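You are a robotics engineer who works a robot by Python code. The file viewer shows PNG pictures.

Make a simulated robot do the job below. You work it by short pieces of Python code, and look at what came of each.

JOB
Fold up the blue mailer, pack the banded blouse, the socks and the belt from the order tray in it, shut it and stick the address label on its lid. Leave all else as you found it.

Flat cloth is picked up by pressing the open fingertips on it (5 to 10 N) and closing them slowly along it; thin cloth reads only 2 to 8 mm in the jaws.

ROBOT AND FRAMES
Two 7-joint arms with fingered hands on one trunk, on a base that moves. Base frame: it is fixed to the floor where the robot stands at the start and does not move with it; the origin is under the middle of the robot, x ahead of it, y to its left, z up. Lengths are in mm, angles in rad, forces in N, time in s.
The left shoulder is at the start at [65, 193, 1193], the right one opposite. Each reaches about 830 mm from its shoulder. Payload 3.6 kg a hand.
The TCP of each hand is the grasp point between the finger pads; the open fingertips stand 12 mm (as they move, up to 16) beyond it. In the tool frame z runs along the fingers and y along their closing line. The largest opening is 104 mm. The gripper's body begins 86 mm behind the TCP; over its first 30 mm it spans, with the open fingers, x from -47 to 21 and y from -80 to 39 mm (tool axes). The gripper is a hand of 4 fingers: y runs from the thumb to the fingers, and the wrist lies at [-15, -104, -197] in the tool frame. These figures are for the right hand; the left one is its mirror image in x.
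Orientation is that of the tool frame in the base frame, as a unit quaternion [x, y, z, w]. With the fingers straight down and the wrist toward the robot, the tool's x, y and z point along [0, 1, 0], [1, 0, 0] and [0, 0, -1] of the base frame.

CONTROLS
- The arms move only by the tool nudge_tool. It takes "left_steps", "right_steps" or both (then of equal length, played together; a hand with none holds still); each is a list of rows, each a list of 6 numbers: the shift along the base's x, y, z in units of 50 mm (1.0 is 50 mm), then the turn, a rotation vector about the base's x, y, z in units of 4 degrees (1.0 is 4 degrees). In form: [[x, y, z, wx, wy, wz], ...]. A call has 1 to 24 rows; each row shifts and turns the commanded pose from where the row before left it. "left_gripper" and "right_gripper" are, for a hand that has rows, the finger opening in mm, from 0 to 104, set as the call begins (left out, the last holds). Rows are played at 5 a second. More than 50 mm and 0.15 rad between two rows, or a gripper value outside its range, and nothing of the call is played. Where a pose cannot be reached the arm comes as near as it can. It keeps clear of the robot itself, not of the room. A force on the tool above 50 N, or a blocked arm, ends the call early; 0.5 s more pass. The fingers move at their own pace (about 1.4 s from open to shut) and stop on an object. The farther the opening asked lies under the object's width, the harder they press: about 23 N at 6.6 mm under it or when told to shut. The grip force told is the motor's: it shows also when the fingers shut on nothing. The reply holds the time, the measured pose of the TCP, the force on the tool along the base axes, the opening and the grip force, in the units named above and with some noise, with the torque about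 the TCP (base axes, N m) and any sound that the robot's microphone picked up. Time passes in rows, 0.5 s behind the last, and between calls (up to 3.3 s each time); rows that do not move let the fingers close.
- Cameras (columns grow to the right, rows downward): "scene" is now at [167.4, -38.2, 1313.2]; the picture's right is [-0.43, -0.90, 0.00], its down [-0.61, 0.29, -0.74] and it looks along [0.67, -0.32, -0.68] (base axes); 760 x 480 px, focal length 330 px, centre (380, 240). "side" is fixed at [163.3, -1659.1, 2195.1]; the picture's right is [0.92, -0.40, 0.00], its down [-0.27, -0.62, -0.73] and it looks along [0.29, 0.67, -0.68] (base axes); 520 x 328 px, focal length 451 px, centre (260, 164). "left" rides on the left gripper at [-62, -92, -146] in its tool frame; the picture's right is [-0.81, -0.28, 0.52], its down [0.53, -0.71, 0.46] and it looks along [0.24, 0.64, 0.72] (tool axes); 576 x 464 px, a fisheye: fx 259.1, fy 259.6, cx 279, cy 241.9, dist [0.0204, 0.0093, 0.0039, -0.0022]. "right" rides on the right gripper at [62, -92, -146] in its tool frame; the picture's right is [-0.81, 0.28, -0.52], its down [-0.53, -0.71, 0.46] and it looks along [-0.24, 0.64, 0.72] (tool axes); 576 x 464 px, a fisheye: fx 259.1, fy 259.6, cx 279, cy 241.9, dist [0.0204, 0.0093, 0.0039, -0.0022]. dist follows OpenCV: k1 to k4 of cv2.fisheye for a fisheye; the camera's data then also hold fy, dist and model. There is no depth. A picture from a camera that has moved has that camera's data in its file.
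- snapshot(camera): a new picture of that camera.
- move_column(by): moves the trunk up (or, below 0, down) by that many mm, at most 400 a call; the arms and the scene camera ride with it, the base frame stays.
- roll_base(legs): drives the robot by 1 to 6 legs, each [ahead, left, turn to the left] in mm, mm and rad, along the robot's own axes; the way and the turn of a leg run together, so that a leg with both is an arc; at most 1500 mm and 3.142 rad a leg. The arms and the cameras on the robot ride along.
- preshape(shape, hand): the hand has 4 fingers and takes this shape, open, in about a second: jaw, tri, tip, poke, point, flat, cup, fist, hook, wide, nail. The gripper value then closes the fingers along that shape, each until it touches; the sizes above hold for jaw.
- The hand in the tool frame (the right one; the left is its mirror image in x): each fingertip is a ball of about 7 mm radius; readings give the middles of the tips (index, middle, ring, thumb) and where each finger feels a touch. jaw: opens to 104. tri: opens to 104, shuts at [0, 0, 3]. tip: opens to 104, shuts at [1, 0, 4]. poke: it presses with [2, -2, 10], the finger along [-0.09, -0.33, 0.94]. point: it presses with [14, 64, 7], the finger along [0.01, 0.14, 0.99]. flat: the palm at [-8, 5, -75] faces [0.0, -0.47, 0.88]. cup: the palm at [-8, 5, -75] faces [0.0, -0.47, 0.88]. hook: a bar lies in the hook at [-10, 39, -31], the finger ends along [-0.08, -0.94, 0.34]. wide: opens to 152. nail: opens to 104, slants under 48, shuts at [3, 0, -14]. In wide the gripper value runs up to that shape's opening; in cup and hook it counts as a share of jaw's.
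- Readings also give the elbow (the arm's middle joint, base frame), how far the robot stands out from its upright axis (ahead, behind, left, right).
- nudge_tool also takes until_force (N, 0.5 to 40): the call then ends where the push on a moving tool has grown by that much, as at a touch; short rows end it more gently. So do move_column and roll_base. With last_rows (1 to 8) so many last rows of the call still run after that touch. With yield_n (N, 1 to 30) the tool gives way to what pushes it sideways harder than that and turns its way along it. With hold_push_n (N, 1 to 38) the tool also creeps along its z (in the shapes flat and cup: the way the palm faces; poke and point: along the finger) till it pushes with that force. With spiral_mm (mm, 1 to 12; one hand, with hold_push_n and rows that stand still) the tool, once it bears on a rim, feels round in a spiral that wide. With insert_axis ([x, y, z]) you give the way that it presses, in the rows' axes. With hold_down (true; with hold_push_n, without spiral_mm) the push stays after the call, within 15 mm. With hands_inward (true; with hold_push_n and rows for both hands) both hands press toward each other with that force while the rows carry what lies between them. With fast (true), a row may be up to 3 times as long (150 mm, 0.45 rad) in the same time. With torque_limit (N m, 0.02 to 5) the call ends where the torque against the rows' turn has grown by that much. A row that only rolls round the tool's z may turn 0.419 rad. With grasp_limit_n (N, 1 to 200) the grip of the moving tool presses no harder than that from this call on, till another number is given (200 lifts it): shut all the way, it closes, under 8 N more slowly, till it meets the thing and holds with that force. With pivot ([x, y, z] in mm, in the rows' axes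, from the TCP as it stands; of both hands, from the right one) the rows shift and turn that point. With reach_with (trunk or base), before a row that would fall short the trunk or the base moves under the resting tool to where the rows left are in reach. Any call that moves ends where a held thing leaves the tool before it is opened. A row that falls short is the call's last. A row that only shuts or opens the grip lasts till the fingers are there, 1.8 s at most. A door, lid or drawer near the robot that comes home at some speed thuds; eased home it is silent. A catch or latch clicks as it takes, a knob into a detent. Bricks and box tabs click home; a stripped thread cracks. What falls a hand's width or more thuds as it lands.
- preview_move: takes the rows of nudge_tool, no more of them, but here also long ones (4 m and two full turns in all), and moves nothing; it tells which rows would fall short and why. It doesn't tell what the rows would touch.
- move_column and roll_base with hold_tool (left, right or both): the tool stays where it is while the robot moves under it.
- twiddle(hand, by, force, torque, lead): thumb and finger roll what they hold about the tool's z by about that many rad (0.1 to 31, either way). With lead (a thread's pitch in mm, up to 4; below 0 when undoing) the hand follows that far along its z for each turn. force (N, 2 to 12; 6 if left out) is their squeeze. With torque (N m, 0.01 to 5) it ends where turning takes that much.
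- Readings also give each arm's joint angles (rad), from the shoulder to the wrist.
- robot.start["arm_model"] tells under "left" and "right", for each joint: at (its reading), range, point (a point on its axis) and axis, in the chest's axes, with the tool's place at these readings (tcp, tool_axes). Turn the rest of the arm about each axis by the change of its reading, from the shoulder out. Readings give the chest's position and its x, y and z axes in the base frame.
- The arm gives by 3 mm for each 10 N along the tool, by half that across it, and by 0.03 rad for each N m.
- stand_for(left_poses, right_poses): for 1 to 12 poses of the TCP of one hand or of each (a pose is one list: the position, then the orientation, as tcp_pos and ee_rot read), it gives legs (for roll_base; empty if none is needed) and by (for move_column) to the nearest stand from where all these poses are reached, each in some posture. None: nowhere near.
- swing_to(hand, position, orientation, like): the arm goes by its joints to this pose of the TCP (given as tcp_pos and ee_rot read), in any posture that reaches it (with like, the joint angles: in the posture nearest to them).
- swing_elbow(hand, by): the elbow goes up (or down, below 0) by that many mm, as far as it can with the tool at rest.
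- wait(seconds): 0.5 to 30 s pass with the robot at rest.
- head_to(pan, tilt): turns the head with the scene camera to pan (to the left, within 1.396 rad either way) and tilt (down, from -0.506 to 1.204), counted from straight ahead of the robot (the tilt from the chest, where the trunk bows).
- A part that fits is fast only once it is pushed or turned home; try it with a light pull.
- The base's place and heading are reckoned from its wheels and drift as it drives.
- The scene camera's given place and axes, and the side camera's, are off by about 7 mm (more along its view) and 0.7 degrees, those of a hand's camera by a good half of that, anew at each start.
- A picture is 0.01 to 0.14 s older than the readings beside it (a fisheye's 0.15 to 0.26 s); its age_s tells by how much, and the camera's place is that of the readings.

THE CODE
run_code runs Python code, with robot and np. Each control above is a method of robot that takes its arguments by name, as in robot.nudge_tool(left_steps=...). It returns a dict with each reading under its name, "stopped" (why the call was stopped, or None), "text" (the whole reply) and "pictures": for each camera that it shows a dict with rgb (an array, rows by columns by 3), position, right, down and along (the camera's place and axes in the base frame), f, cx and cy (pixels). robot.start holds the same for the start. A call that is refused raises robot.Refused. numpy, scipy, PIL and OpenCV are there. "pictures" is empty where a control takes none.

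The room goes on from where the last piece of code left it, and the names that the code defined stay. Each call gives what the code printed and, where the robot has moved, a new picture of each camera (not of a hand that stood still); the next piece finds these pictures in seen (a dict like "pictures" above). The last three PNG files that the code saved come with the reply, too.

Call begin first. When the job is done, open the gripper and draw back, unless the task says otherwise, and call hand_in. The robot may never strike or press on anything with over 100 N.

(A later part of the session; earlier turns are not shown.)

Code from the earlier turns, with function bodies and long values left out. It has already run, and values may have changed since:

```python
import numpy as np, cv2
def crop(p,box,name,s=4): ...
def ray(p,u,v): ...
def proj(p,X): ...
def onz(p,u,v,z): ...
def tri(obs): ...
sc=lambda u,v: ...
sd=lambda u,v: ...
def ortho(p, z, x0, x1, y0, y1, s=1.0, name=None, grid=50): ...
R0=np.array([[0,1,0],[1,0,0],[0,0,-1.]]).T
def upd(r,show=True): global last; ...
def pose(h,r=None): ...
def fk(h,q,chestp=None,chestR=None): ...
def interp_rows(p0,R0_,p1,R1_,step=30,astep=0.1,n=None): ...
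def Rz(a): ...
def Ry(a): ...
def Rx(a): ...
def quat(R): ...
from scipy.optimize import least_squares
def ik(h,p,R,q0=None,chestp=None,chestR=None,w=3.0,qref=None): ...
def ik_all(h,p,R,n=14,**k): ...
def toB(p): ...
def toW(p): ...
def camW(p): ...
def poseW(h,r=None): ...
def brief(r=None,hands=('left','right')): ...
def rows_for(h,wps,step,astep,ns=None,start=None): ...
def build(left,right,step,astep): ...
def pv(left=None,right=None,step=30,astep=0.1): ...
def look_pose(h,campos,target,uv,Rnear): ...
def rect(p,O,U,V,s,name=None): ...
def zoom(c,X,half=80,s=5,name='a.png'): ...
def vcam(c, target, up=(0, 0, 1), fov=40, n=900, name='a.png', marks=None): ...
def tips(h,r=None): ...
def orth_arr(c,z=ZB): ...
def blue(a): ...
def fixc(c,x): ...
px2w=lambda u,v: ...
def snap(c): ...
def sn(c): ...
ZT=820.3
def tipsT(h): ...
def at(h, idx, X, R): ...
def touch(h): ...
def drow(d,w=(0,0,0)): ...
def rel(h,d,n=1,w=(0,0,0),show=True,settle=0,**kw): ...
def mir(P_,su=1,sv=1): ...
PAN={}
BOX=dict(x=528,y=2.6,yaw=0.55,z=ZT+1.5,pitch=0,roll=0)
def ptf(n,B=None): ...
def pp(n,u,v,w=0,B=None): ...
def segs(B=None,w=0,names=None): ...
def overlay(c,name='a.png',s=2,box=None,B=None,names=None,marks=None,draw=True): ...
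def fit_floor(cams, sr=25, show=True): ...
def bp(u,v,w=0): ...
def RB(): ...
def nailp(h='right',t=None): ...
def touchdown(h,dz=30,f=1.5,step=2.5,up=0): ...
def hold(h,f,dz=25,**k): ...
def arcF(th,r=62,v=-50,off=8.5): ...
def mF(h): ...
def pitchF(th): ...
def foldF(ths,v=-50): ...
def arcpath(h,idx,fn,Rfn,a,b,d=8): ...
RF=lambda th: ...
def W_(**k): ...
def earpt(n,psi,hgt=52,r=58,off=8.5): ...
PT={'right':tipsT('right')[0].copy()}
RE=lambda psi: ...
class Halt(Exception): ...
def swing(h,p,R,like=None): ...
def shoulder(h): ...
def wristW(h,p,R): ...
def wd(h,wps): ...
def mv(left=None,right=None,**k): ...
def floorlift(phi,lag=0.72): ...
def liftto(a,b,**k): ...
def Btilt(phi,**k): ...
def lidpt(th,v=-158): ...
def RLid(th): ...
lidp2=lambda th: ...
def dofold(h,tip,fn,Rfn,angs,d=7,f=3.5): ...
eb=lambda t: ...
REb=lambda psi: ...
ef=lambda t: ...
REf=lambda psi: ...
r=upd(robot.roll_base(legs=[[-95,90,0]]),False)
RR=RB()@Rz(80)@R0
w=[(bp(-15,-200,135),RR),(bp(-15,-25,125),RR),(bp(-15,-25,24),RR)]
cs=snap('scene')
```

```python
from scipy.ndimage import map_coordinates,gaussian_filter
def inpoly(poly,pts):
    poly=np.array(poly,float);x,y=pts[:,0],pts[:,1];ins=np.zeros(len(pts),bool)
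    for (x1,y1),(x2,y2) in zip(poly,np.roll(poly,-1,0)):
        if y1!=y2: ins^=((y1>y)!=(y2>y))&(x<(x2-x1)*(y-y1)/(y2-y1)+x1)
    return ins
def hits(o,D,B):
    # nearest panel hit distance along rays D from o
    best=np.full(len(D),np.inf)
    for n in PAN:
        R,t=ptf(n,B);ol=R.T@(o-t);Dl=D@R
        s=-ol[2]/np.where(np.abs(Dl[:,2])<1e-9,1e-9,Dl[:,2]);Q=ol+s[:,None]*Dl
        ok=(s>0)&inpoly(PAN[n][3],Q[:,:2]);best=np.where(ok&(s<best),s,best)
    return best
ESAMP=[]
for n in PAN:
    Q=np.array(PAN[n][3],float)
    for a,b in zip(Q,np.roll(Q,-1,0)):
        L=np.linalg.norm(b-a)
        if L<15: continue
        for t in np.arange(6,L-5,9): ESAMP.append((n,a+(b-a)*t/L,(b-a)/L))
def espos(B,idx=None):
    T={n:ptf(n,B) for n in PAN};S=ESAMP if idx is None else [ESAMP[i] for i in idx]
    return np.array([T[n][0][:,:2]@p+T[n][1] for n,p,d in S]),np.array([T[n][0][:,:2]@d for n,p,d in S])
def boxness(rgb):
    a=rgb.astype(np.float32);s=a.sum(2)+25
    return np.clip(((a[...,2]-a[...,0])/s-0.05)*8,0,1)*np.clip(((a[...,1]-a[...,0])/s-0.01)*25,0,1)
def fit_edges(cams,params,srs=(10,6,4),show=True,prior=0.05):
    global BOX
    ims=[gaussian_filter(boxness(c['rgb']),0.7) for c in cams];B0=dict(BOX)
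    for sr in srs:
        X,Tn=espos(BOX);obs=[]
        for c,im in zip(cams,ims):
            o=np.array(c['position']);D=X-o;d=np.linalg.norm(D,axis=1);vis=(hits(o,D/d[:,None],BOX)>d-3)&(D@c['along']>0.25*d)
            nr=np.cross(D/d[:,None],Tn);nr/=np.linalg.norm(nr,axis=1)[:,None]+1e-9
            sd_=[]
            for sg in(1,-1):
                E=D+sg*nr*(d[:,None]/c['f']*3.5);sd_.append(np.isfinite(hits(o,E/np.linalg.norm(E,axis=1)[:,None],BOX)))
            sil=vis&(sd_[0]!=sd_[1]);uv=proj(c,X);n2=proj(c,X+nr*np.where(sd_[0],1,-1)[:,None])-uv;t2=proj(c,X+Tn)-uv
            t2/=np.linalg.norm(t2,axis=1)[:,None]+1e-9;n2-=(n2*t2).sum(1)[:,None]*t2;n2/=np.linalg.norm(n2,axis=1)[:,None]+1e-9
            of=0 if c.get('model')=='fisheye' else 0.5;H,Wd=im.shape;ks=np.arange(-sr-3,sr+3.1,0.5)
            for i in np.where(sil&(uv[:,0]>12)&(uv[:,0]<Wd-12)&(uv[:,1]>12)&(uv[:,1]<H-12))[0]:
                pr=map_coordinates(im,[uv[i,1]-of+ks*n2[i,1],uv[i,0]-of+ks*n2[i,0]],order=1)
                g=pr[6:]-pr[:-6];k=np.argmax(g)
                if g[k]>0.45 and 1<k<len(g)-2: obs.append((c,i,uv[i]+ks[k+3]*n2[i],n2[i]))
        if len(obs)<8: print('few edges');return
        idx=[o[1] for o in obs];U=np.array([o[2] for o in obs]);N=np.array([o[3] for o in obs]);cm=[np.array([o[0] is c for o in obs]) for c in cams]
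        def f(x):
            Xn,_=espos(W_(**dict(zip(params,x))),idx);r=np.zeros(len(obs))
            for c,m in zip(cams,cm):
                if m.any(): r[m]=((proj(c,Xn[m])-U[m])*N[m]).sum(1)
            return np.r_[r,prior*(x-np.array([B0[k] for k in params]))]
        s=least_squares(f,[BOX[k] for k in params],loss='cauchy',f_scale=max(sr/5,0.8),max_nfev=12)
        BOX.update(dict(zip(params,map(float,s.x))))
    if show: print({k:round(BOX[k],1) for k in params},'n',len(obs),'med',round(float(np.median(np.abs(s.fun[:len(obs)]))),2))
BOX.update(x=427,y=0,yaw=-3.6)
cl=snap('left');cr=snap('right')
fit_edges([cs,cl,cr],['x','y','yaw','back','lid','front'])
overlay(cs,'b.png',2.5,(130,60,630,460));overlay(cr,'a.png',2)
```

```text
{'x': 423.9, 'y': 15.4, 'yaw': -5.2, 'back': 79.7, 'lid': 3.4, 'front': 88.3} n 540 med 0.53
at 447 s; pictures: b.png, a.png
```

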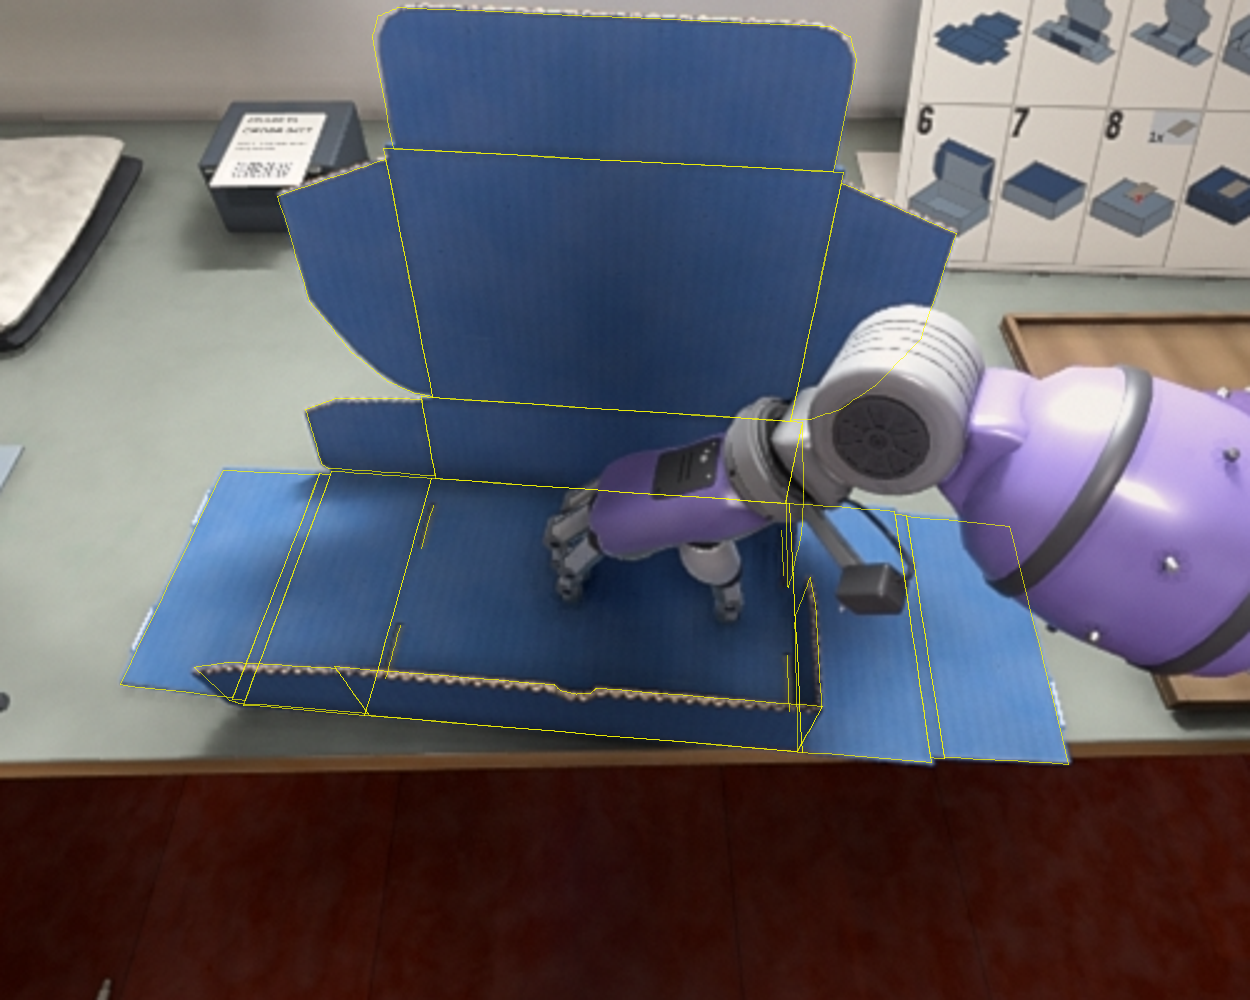

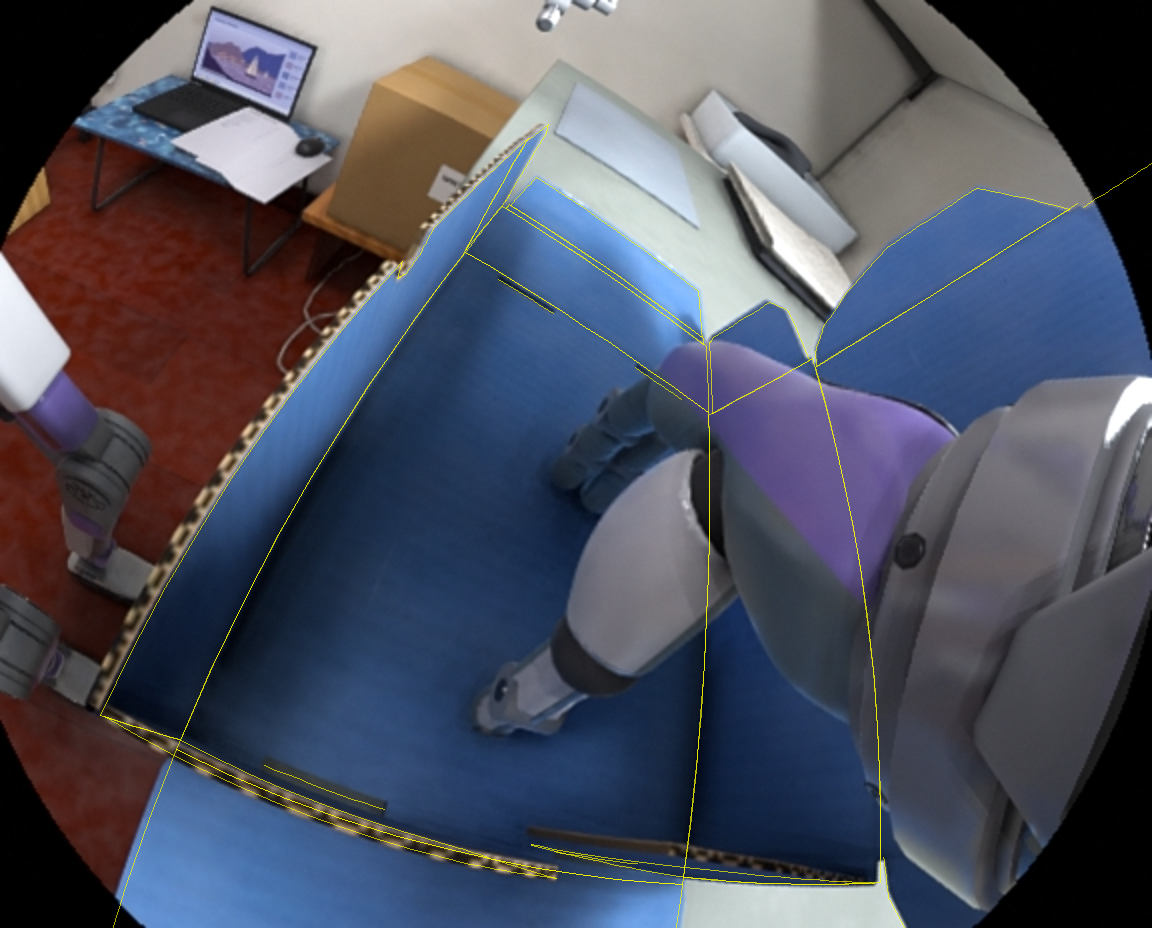

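```python
def look(params=('x','y','yaw','back','lid','front'),**k):
    global cs,cl,cr
    cs,cl,cr=snap('scene'),snap('left'),snap('right');fit_edges([cs,cl,cr],list(params),**k)
look(['x','y','yaw','back','lid','front','beL','feL'])
upd(robot.wait(seconds=10),False)
look(['x','y','yaw','back','lid','front','beL','feL'])
ortho(cs,ZT+18,300,800,-700,-250,1.5,'a.png');
```

```text
{'x': 424.0, 'y': 15.4, 'yaw': -5.2, 'back': 79.4, 'lid': 4.0, 'front': 88.3, 'beL': 1.8, 'feL': -1.2} n 536 med 0.54
{'x': 424.1, 'y': 16.0, 'yaw': -5.2, 'back': 79.1, 'lid': 4.4, 'front': 88.9, 'beL': 1.5, 'feL': -1.0} n 530 med 0.51
at 457 s; pictures: scene, side, a.png
```

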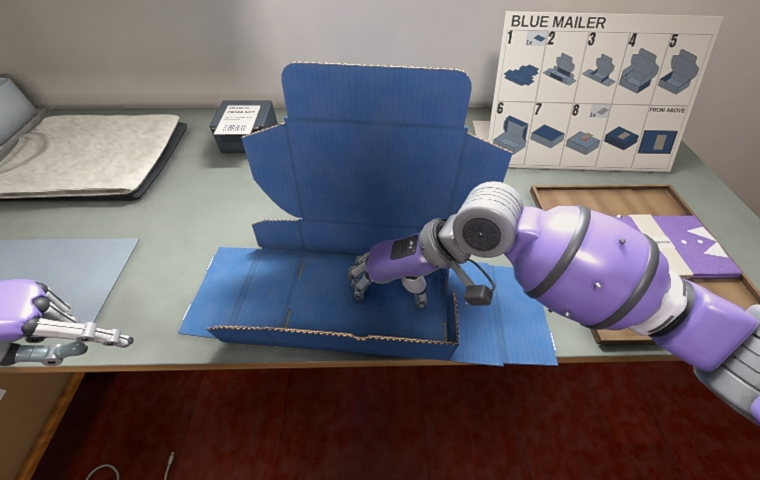

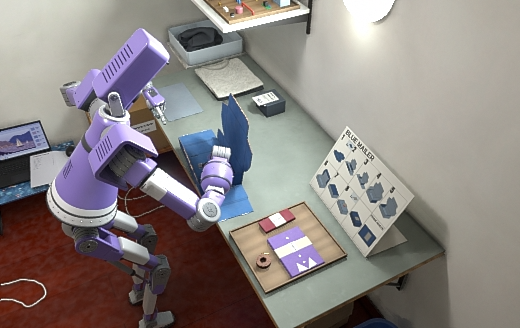

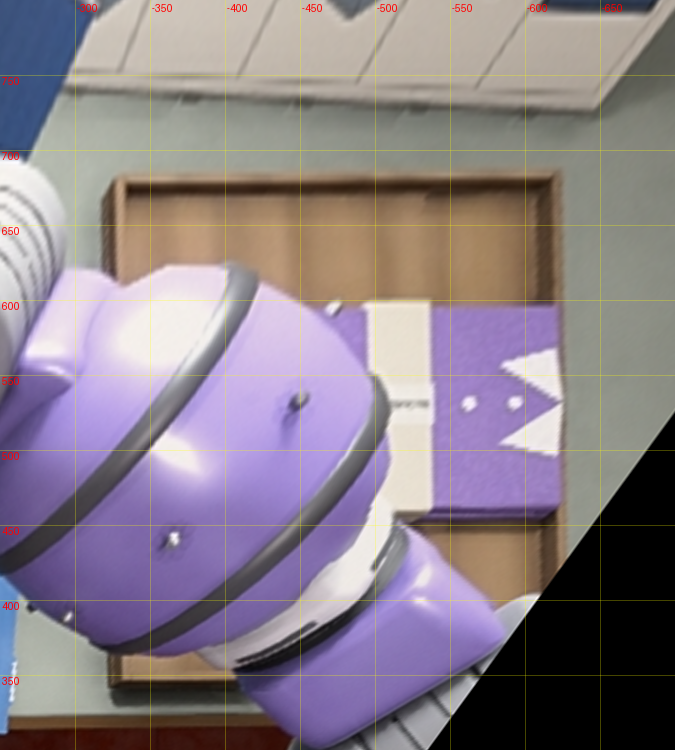

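```python
ef=lambda t:earpt('feL',t,hgt=float(np.interp(t,[60,100],[18,25])),r=64)
REf=lambda psi:RB()@Rz(-np.interp(psi,[0,60,135],[42,70,95]))@Ry(-22)@R0
w=[at('left',PT['left'],ef(-15)+[-10,20,60],REf(0)),at('left',PT['left'],ef(-13),REf(0))];print(wd('left',w));pv(left=w)
mv(left=w,step=20,until_force=4)
dofold('left',PT['left'],ef,REf,[-13,30,80,131])
mv(left=arcpath('left',PT['left'],ef,lambda t:REf(max(t,110)),131,55,8),step=12,show=False)
BOX['feL']=90;look(['x','y','yaw','back','lid','front','feL']);overlay(cs,'b.png',2.5,(130,60,630,460))
```

```text
[314. 344.]
every row is in reach
t=463.4 stop=None
 l pW=[303.3 267.5 815.2] F=[-0.3  0.   0.5] T=[-0.02, -0.01, 0.0] w=96.3 gf=0.0
  * right_still pressing with: 14
  * right_touch: [-, [-8.5, 48.3, 12.4], -, [2.3, -54.8, 11.2]]
30 [-1.   0.2  0.2] [[-10.3, 68.6, 5.6], None, None, None] None
80 [-0.   0.7 -0.3] [[-9.8, 68.5, 4.7], None, None, None] None
131 [0.2 0.6 0.1] [[-18.8, 67.7, 4.6], None, None, None] None
{'x': 424.1, 'y': 14.9, 'yaw': -5.2, 'back': 80.7, 'lid': 1.6, 'front': 88.4, 'feL': 88.6} n 512 med 0.52
at 477 s; pictures: scene, left, side, b.png
```

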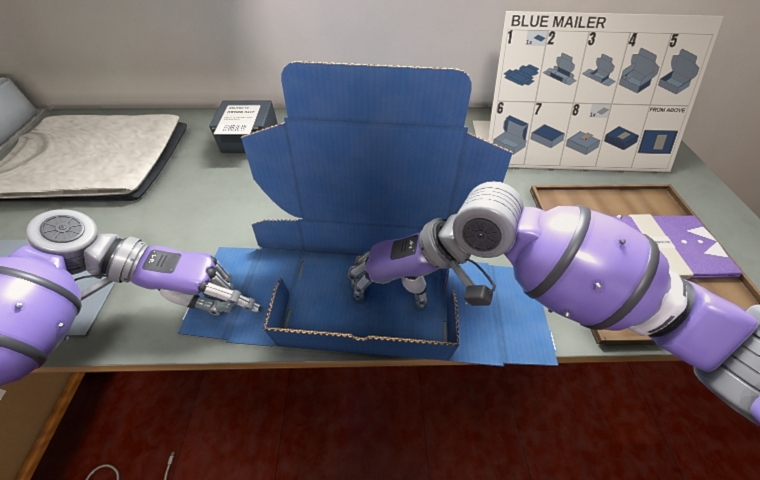

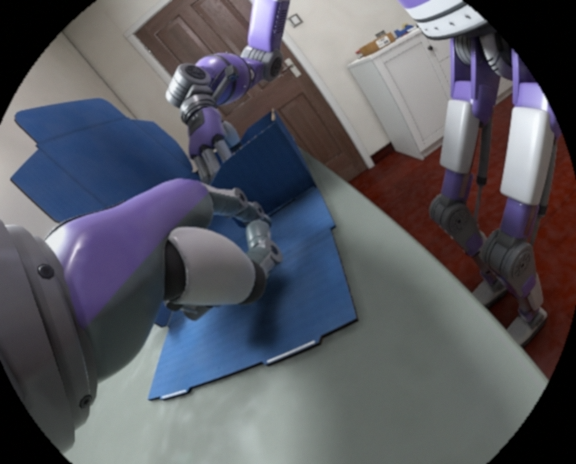

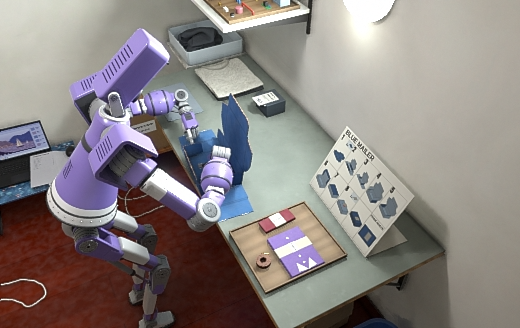

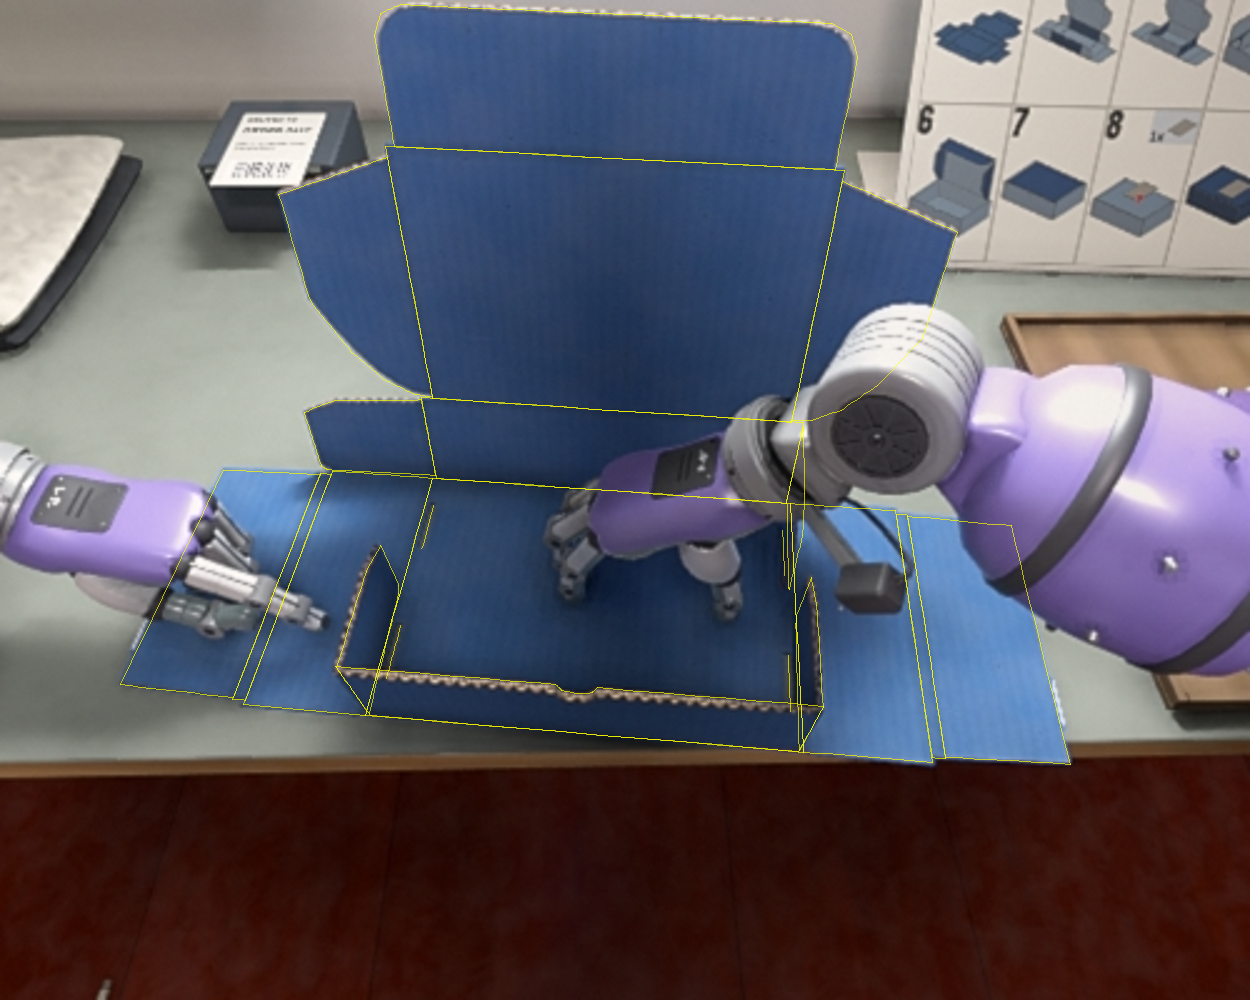

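```python
mv(left=(poseW('left')[0]+[0,60,25],None),show=False)
r=upd(robot.roll_base(legs=[[85,30,0]],hold_tool='right'),False);print(toW([*r['robot x, y, heading'][:2],0]),'cut' in r['text'])
look()
eb=lambda t:earpt('beL',t,hgt=float(np.interp(t,[50,80],[18,32])),r=64)
REb=lambda psi:RB()@Rz(-np.interp(psi,[0,30,60,135],[95,92,82,68]))@Ry(-np.interp(psi,[50,80],[21,30]))@R0
w=[at('left',PT['left'],eb(-15)+[-50,65,30],REb(0)),at('left',PT['left'],eb(-15)+[0,60,25],REb(0)),at('left',PT['left'],eb(-13),REb(0))];print(wd('left',w));pv(left=w)
mv(left=w,step=20,until_force=4)
dofold('left',PT['left'],eb,REb,[-13,30,80,134])
mv(left=arcpath('left',PT['left'],eb,REb,134,55,8),step=12,show=False)
BOX['beL']=90;look(['x','y','yaw','back','lid','front','beL']);overlay(cs,'b.png',2.5,(130,60,630,480))
```

```text
[86.9 31.   0. ] False
{'x': 422.9, 'y': 14.7, 'yaw': -5.1, 'back': 81.1, 'lid': 1.2, 'front': 88.4} n 512 med 0.76
[535. 575. 561.]
every row is in reach
t=486.6 stop=None
 l pW=[577.8 246.1 812.3] F=[ 0.2  0.1 -0.1] T=[-0.02, -0.01, 0.01] w=96.0 gf=0.0
  * right_still pressing with: 14
  * right_touch: [-, [-7.9, 48.2, 9.9], -, [2.5, -55.1, 10.3]]
30 [ 1.2  0.1 -0.3] [[-18.2, 67.9, 5.0], None, None, None] None
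80 [0.2 0.7 0.3] [[-19.0, 66.1, 4.9], None, None, None] None
134 [-0.1  0.7 -0.2] [[-9.2, 69.3, 4.7], None, None, None] None
{'x': 423.3, 'y': 16.0, 'yaw': -5.3, 'back': 79.4, 'lid': 2.3, 'front': 88.4, 'beL': 96.4} n 482 med 0.56
at 499 s; pictures: scene, left, side, b.png
```

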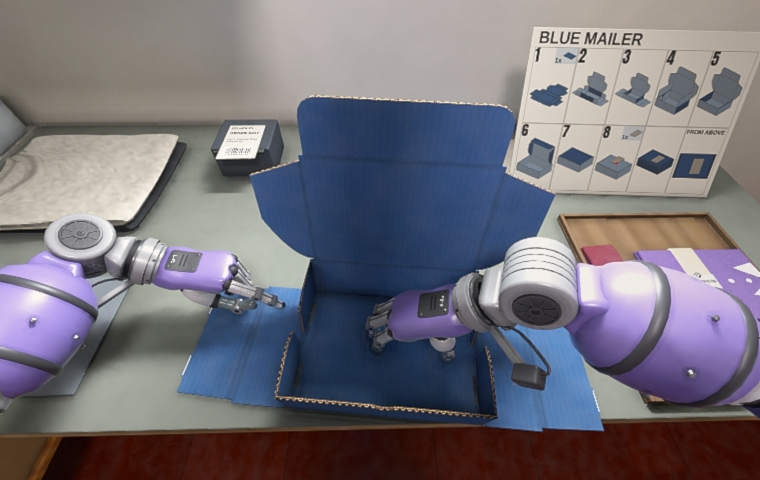

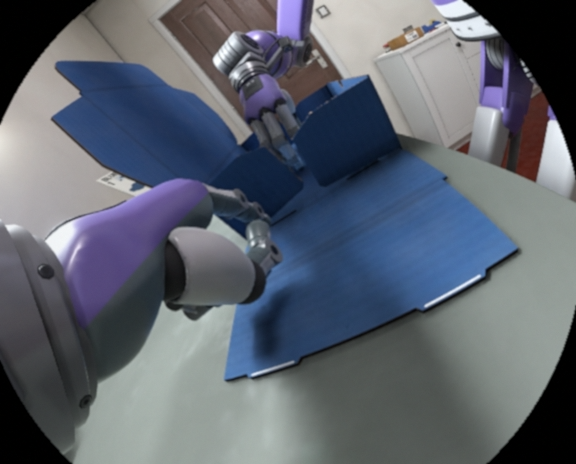

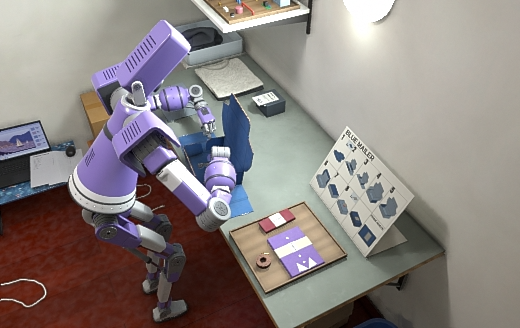

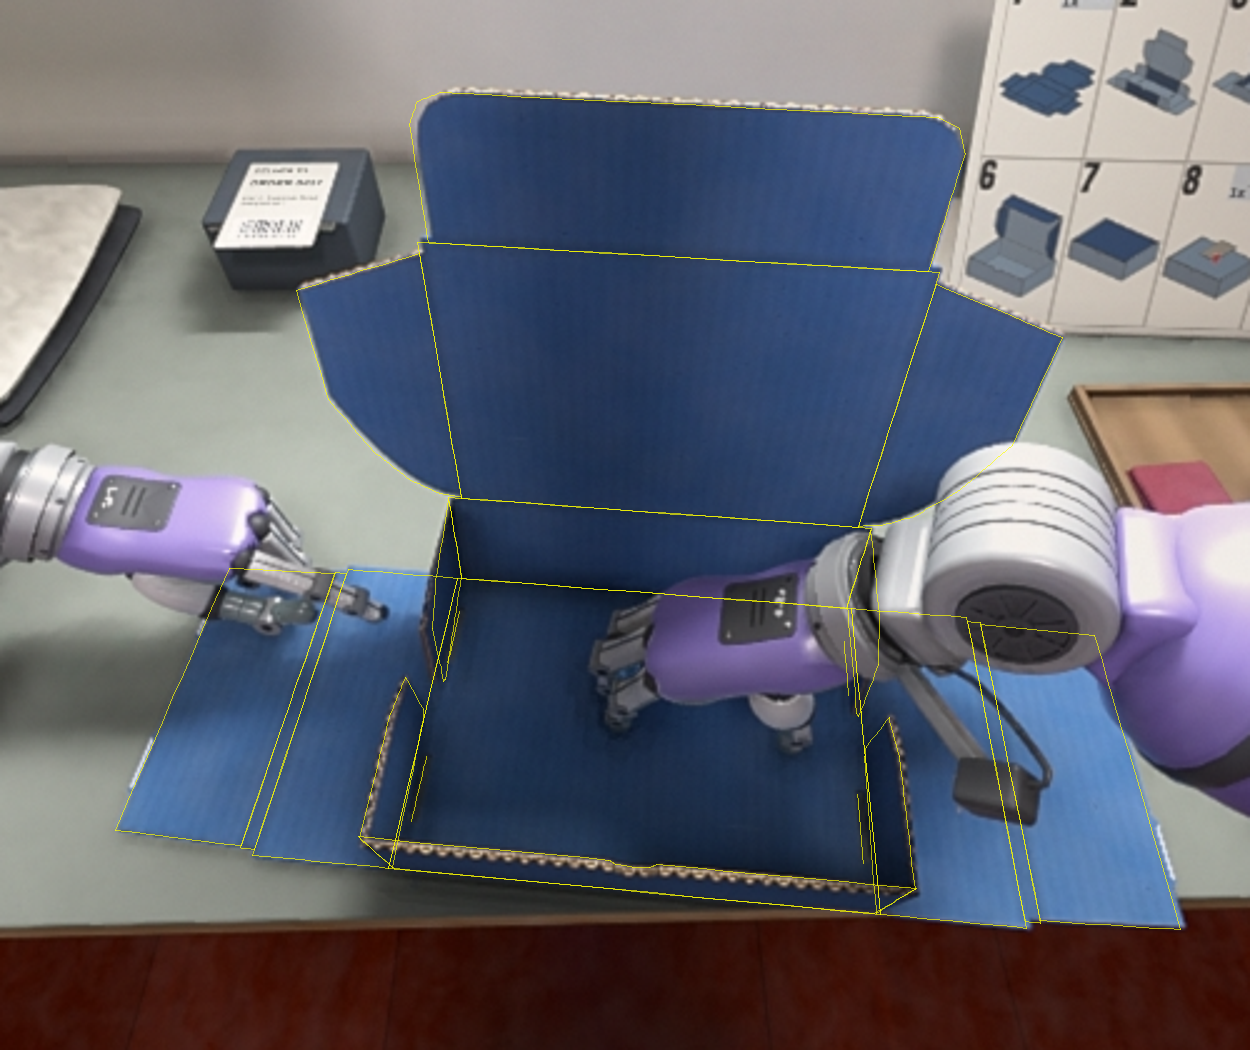

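```python
BOX['beL']=91
lpL=lambda th,v=150:pp('lid',280,v,-9,W_(back=th,lid=0))
RLl=lambda th:RB()@Rz(-86)@Ry(-40)@R0
w=[(poseW('left')[0]+[0,60,20],None),at('left',PT['left'],lpL(95,245),RLl(0)),at('left',PT['left'],lpL(74,235),RLl(0)),at('left',PT['left'],lpL(74),RLl(0))];print(wd('left',w[1:]))
mv(left=w,step=25,show=False)
mv(left=arcpath('left',PT['left'],lpL,RLl,74,97,2.5),step=10,settle=3,until_force=2)
BOX['back']=91;look();
upd(robot.wait(seconds=3),False)
mv(left=arcpath('left',PT['left'],lpL,RLl,97,76,2),step=10,settle=1,show=False)
BOX['back']=85;look()
upd(robot.wait(seconds=15),False);look()
overlay(cl,'a.png',2)
```

```text
[519. 568. 527.]
t=506.9 stop=None
 l pW=[525.6 207.6 970.4] F=[ 0.5 -0.2  0.9] T=[-0.01, 0.08, 0.03] w=96.0 gf=0.2
  * left_mean force: [1.11, -0.07, -0.26]
  * left_touch: [-, -, -, [-23.0, 34.8, -20.9]]
  * right_mean force: [1.93, -0.55, 14.45]
  * right_still pressing with: 14
  * right_touch: [-, [-7.9, 47.7, 10.7], -, [2.4, -56.9, 9.9]]
{'x': 423.7, 'y': 15.5, 'yaw': -5.1, 'back': 90.9, 'lid': 8.0, 'front': 88.7} n 463 med 0.74
{'x': 423.5, 'y': 15.1, 'yaw': -5.1, 'back': 87.2, 'lid': 4.1, 'front': 88.7} n 532 med 0.84
{'x': 423.5, 'y': 15.2, 'yaw': -5.2, 'back': 88.8, 'lid': 2.0, 'front': 88.6} n 535 med 0.72
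at 528 s; pictures: scene, left, side, a.png
```

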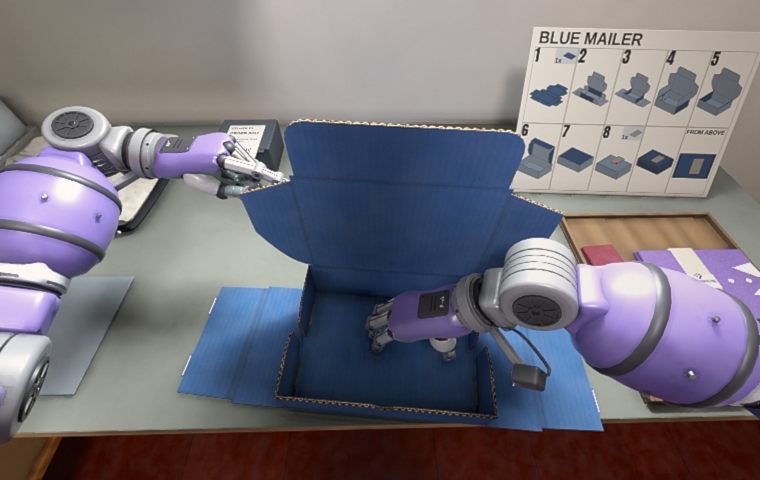

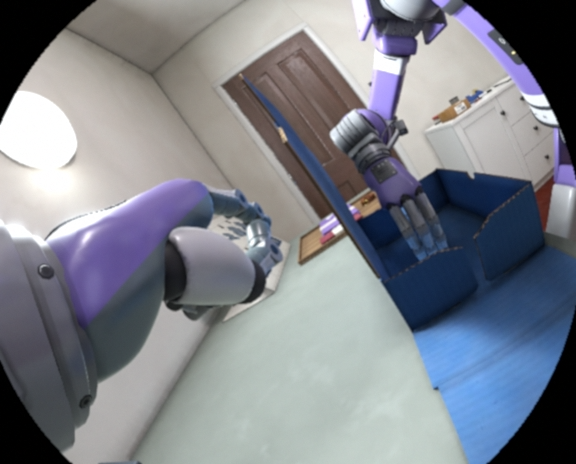

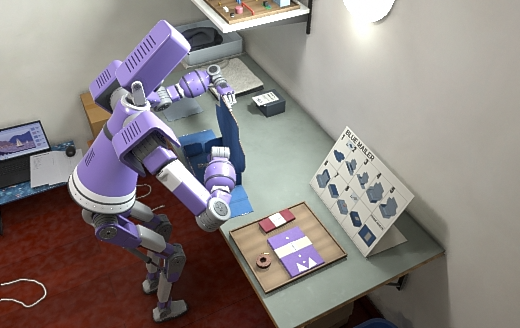

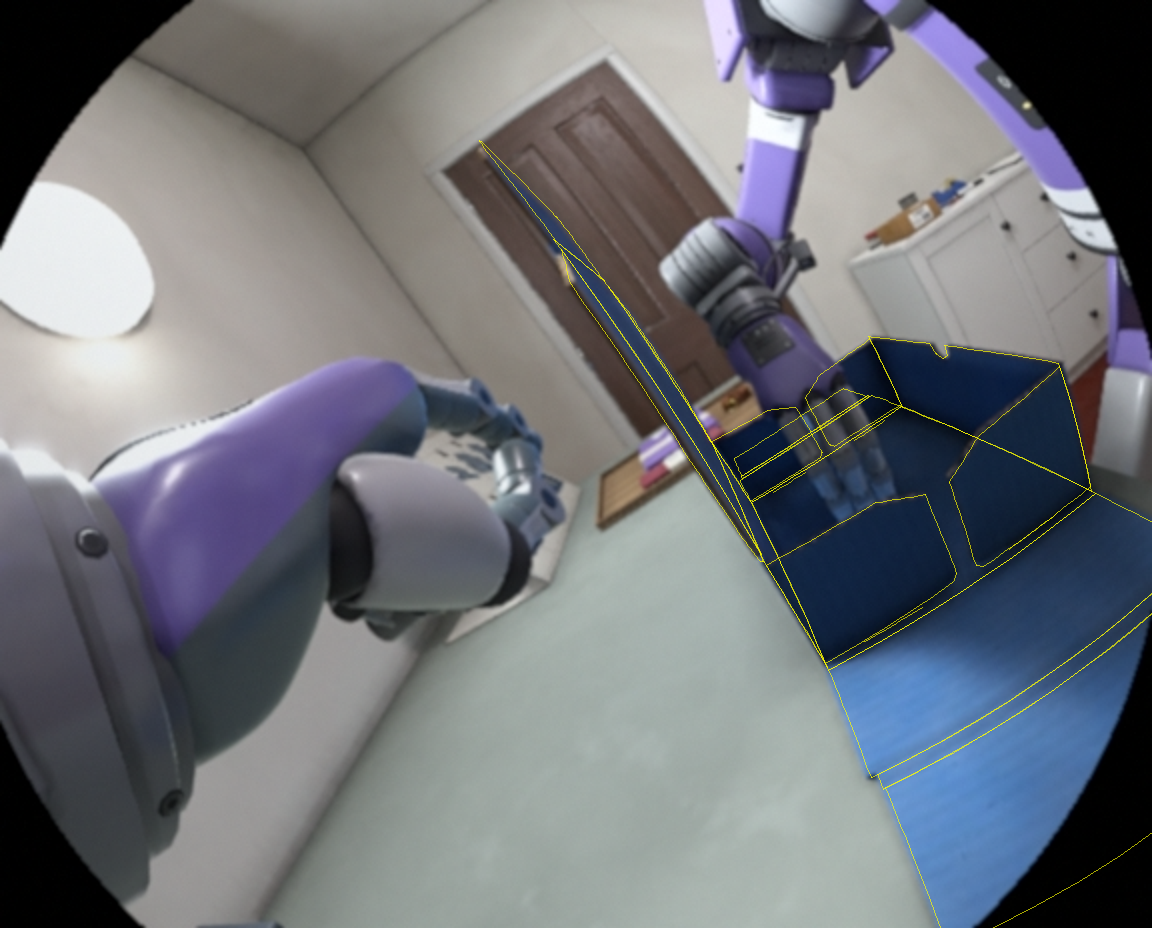

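```python
mv(left=[at('left',PT['left'],lpL(76,240),RLl(0)),([440,330,960],Rz(-70)@Ry(-15)@R0)],show=False)
rel('right',[0,0,12],2,show=False,right_gripper=104)
rel('right',[0,0,0],2,show=False)
Rp=lambda yaw:Rz(yaw)@Ry(14)@Rz(93)@R0
mid=np.array([3,0,2.])
B2=W_(x=383,y=12,yaw=0.3)
w=[at('right',mid,bp(-66,-5,22),Rp(BOX['yaw'])),at('right',mid,pp('floor',-80,-5,20,B2),Rp(0.3))];print(wd('right',w))
mv(right=w,step=5,astep=0.03,until_force=3)
rel('right',[20,0,0],2,show=False)
BOX.update(x=383,y=12,yaw=0.3);look(srs=(16,10,6,4));overlay(cs,'b.png',2.5,(130,60,630,480))
```

```text
[323. 287.]
t=537.8 stop=None
 r pW=[304.5   6.3 843.4] F=[0.2 0.6 1.4] T=[-0.03, 0.01, 0.02] w=96.4 gf=0.1
{'x': 383.2, 'y': 16.0, 'yaw': 2.3, 'back': 91.1, 'lid': -4.0, 'front': 84.7} n 490 med 0.98
at 539 s; pictures: scene, right, left, side, b.png
```

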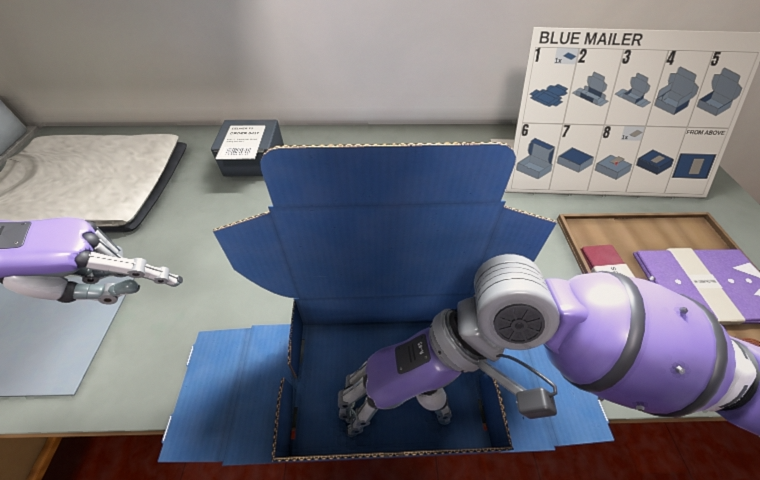

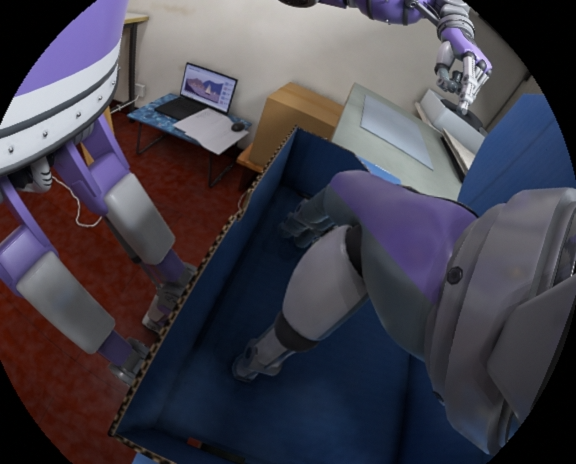

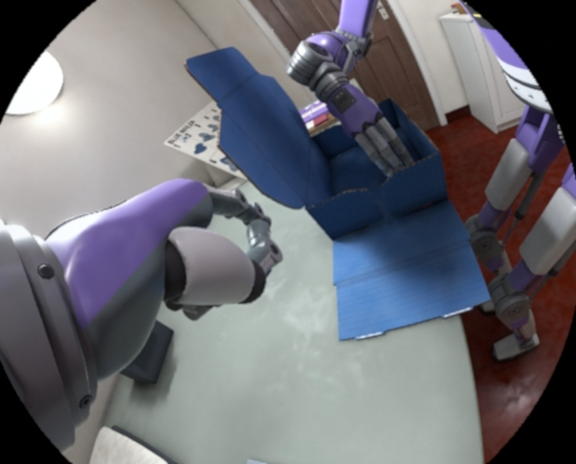

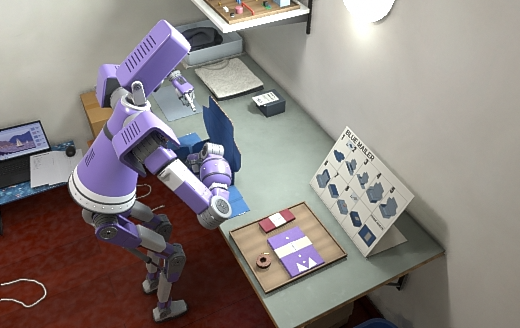

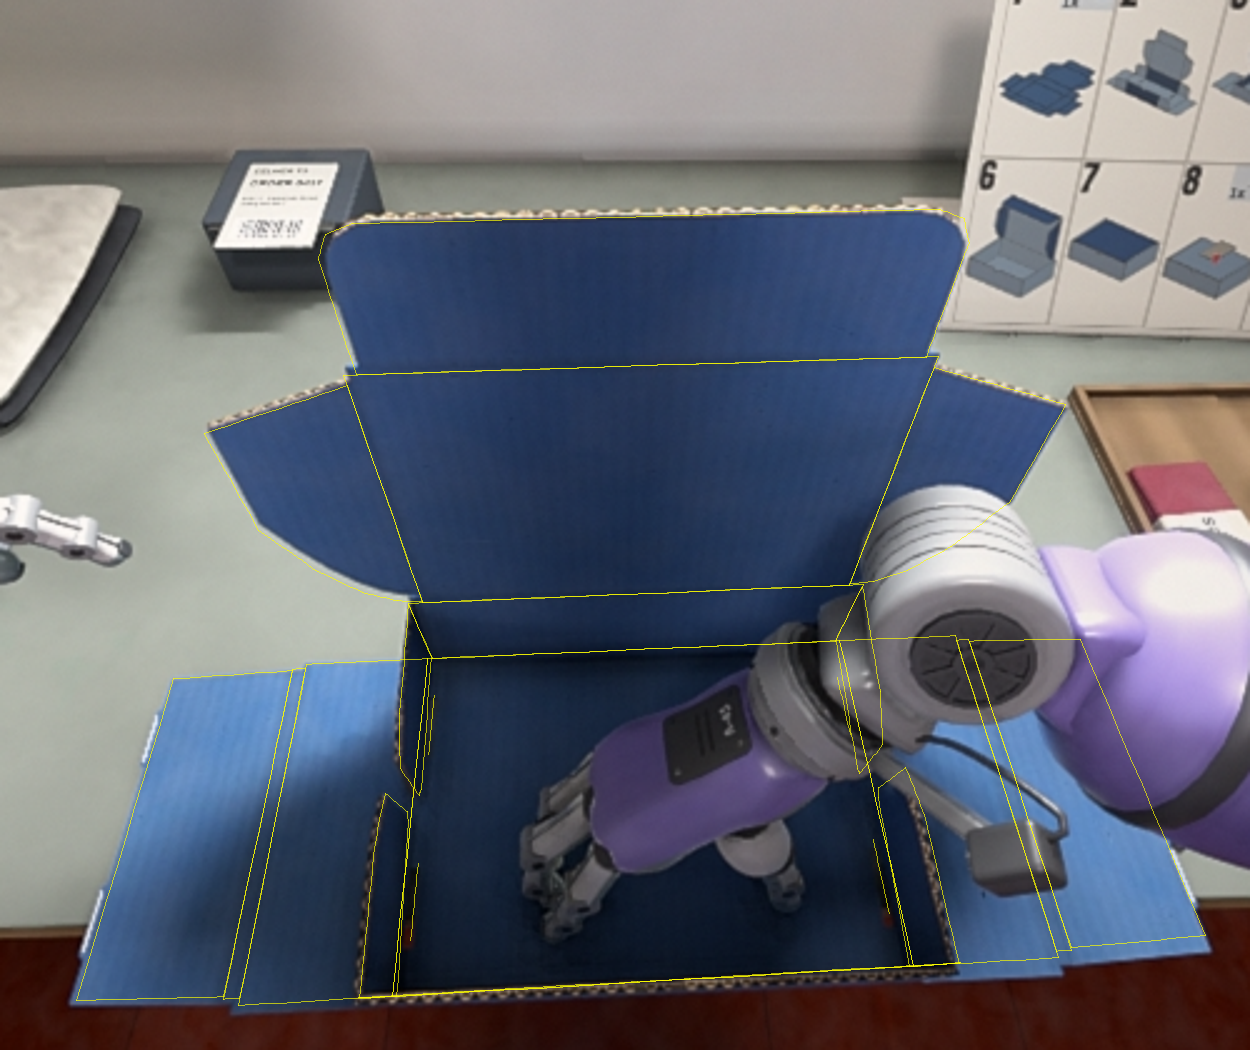

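```python
BOX.update(back=88,lid=1,front=87)
mv(right=[(bp(-30,-10,130),RB()@Rz(80)@R0),([400,-200,960],Rz(70)@R0)],step=25,show=False)
r=upd(robot.roll_base(legs=[[-115,0,0]]),False);print(toW([*r['robot x, y, heading'][:2],0]))
upd(robot.preshape(shape='nail',hand='left'),False)
look(srs=(14,8,4))
RR=RB()@Rz(12)@R0
w=[(bp(-2,-80,125),RR),(bp(-2,-80,24),RR)];print(wd('right',w))
mv(right=w,rg=66,step=20,settle=1,show=False);hold('right',16)
THL=np.array([-1.2,-31,-14.6])
def sidept(S,beta,alpha=0,u=-66,v=274,off=8.5):
    s=1 if S=='L' else -1
    return pp('in'+S,u,s*v,-off,W_(**{'side'+S:beta,'top'+S:alpha/2,'in'+S:alpha/2}))
RS=lambda S,pitch:RB()@Rz(-90 if S=='L' else 90)@Ry(-pitch)@R0
w=[at('left',THL,sidept('L',0,u=-70)+[0,40,70],RS('L',25)),at('left',THL,sidept('L',0,u=-70)+[0,36,-6],RS('L',25)),at('left',THL,sidept('L',0,u=-70)+[0,0,-6],RS('L',25))]
look();print(sidept('L',0,u=-70),wd('left',w));pv(left=w)
ortho(cs,ZT,250,500,100,450,3,'a.png');
mv(left=w[0],lg=46,settle=3);print(tipsT('left'))
```

```text
t=542.3 stop=None
 l pW=[439.2 329.2 960.6] F=[-0.8  0.2 -0.4] T=[0.01, -0.02, 0.01] w=96.0 gf=0.0
 r pW=[348.7   7.  915.7] F=[ 0.4 -0.1 -0.9] T=[-0.02, 0.0, 0.01] w=96.4 gf=0.0
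  * right hand out of reach, approached as far as the arm can: row 4 (row 4: joint 4 at its end (1 is at the shoulder); short by 11.0 mm and 0.035 rad)
Traceback (most recent call last):
  File "code70", line 3, in <module>
    mv(right=[(bp(-30,-10,130),RB()@Rz(80)@R0),([400,-200,960],Rz(70)@R0)],step=25,show=False)
    ~~^^^^^^^^^^^^^^^^^^^^^^^^^^^^^^^^^^^^^^^^^^^^^^^^^^^^^^^^^^^^^^^^^^^^^^^^^^^^^^^^^^^^^^^^
  File "code48", line 16, in mv
    return _mv2(left=left,right=right,**k)
  File "code46", line 7, in mv
    brief(r);raise Halt('move fell short or stopped')
             ^^^^^^^^^^^^^^^^^^^^^^^^^^^^^^^^^^^^^^^^
Halt: move fell short or stopped
at 542 s; pictures: scene, right, side
```

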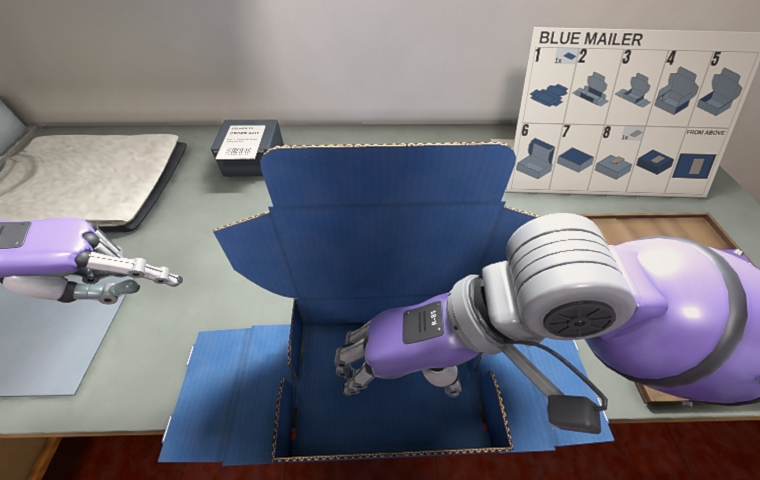

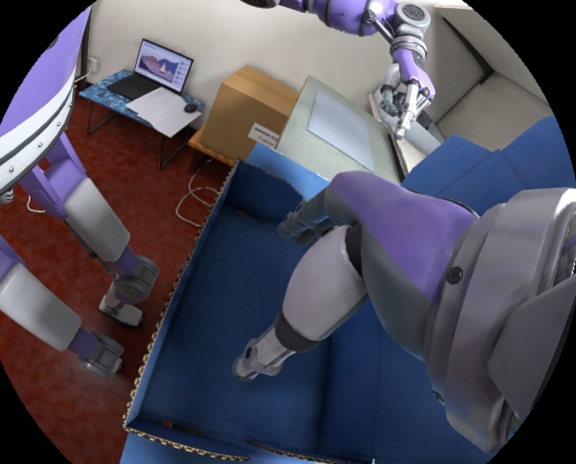

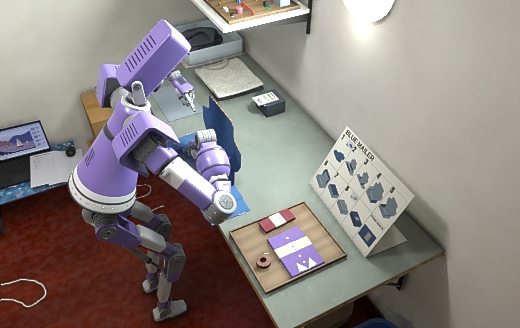

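```python
r=upd(robot.roll_base(legs=[[-115,0,0]],hold_tool='both'),False);print(toW([*r['robot x, y, heading'][:2],0]),'cut' in r['text'],poseW('right')[0])
upd(robot.preshape(shape='nail',hand='left'),False)
mv(right=(poseW('right')[0]+[0,0,25],None),rg=66,show=False)
look(srs=(14,8,4))
RR=RB()@Rz(12)@R0
w=[(bp(-2,-80,125),RR),(bp(-2,-80,24),RR)];print(wd('right',w))
mv(right=w,rg=66,step=20,settle=1,show=False);hold('right',16)
THL=np.array([-1.2,-31,-14.6])
def sidept(S,beta,alpha=0,u=-66,v=274,off=8.5):
    s=1 if S=='L' else -1
    return pp('in'+S,u,s*v,-off,W_(**{'side'+S:beta,'top'+S:alpha/2,'in'+S:alpha/2}))
RS=lambda S,pitch:RB()@Rz(-90 if S=='L' else 90)@Ry(-pitch)@R0
look()
w=[at('left',THL,sidept('L',0,u=-70)+[0,40,70],RS('L',25)),at('left',THL,sidept('L',0,u=-70)+[0,36,-6],RS('L',25)),at('left',THL,sidept('L',0,u=-70)+[0,0,-6],RS('L',25))]
print(sidept('L',0,u=-70),wd('left',w));pv(left=w)
ortho(cs,ZT,250,500,100,450,3,'a.png');
mv(left=w[0],lg=46,settle=3);print(tipsT('left'))
```

```text
[-30.   29.4   0. ] False [344.8   6.  917. ]
{'x': 378.6, 'y': 15.9, 'yaw': 1.9, 'back': 87.9, 'lid': -1.3, 'front': 89.3} n 581 med 0.81
[258. 297.]
right holds [380.6 -65.7 834. ] [ 0.2 -2.4 14.8]
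{'x': 378.8, 'y': 16.2, 'yaw': 1.8, 'back': 85.2, 'lid': 2.4, 'front': 89.9} n 500 med 0.65
[300.1 287.9 813.3] [416. 452. 434.]
every row is in reach
t=558.7 stop=None
 l pW=[302.6 295.5 884.1] F=[ 0.2 -0.2 -0.3] T=[0.02, 0.0, 0.02] w=45.6 gf=0.2
  * left_mean force: [-0.22, -0.15, 0.13]
  * right_mean force: [0.26, -1.0, 14.71]
  * right_still pressing with: 16
  * right_touch: [[9.0, 40.9, 11.8], [-9.1, 37.4, 11.8], -, [3.5, -44.4, 11.9]]
[[ -1.6  30.1 -14.1]
 [  9.6  -4.3 -48. ]
 [ 24.5  -7.3 -55.2]
 [ -1.7 -30.7 -15. ]]
at 559 s; pictures: scene, right, left, side, a.png
```

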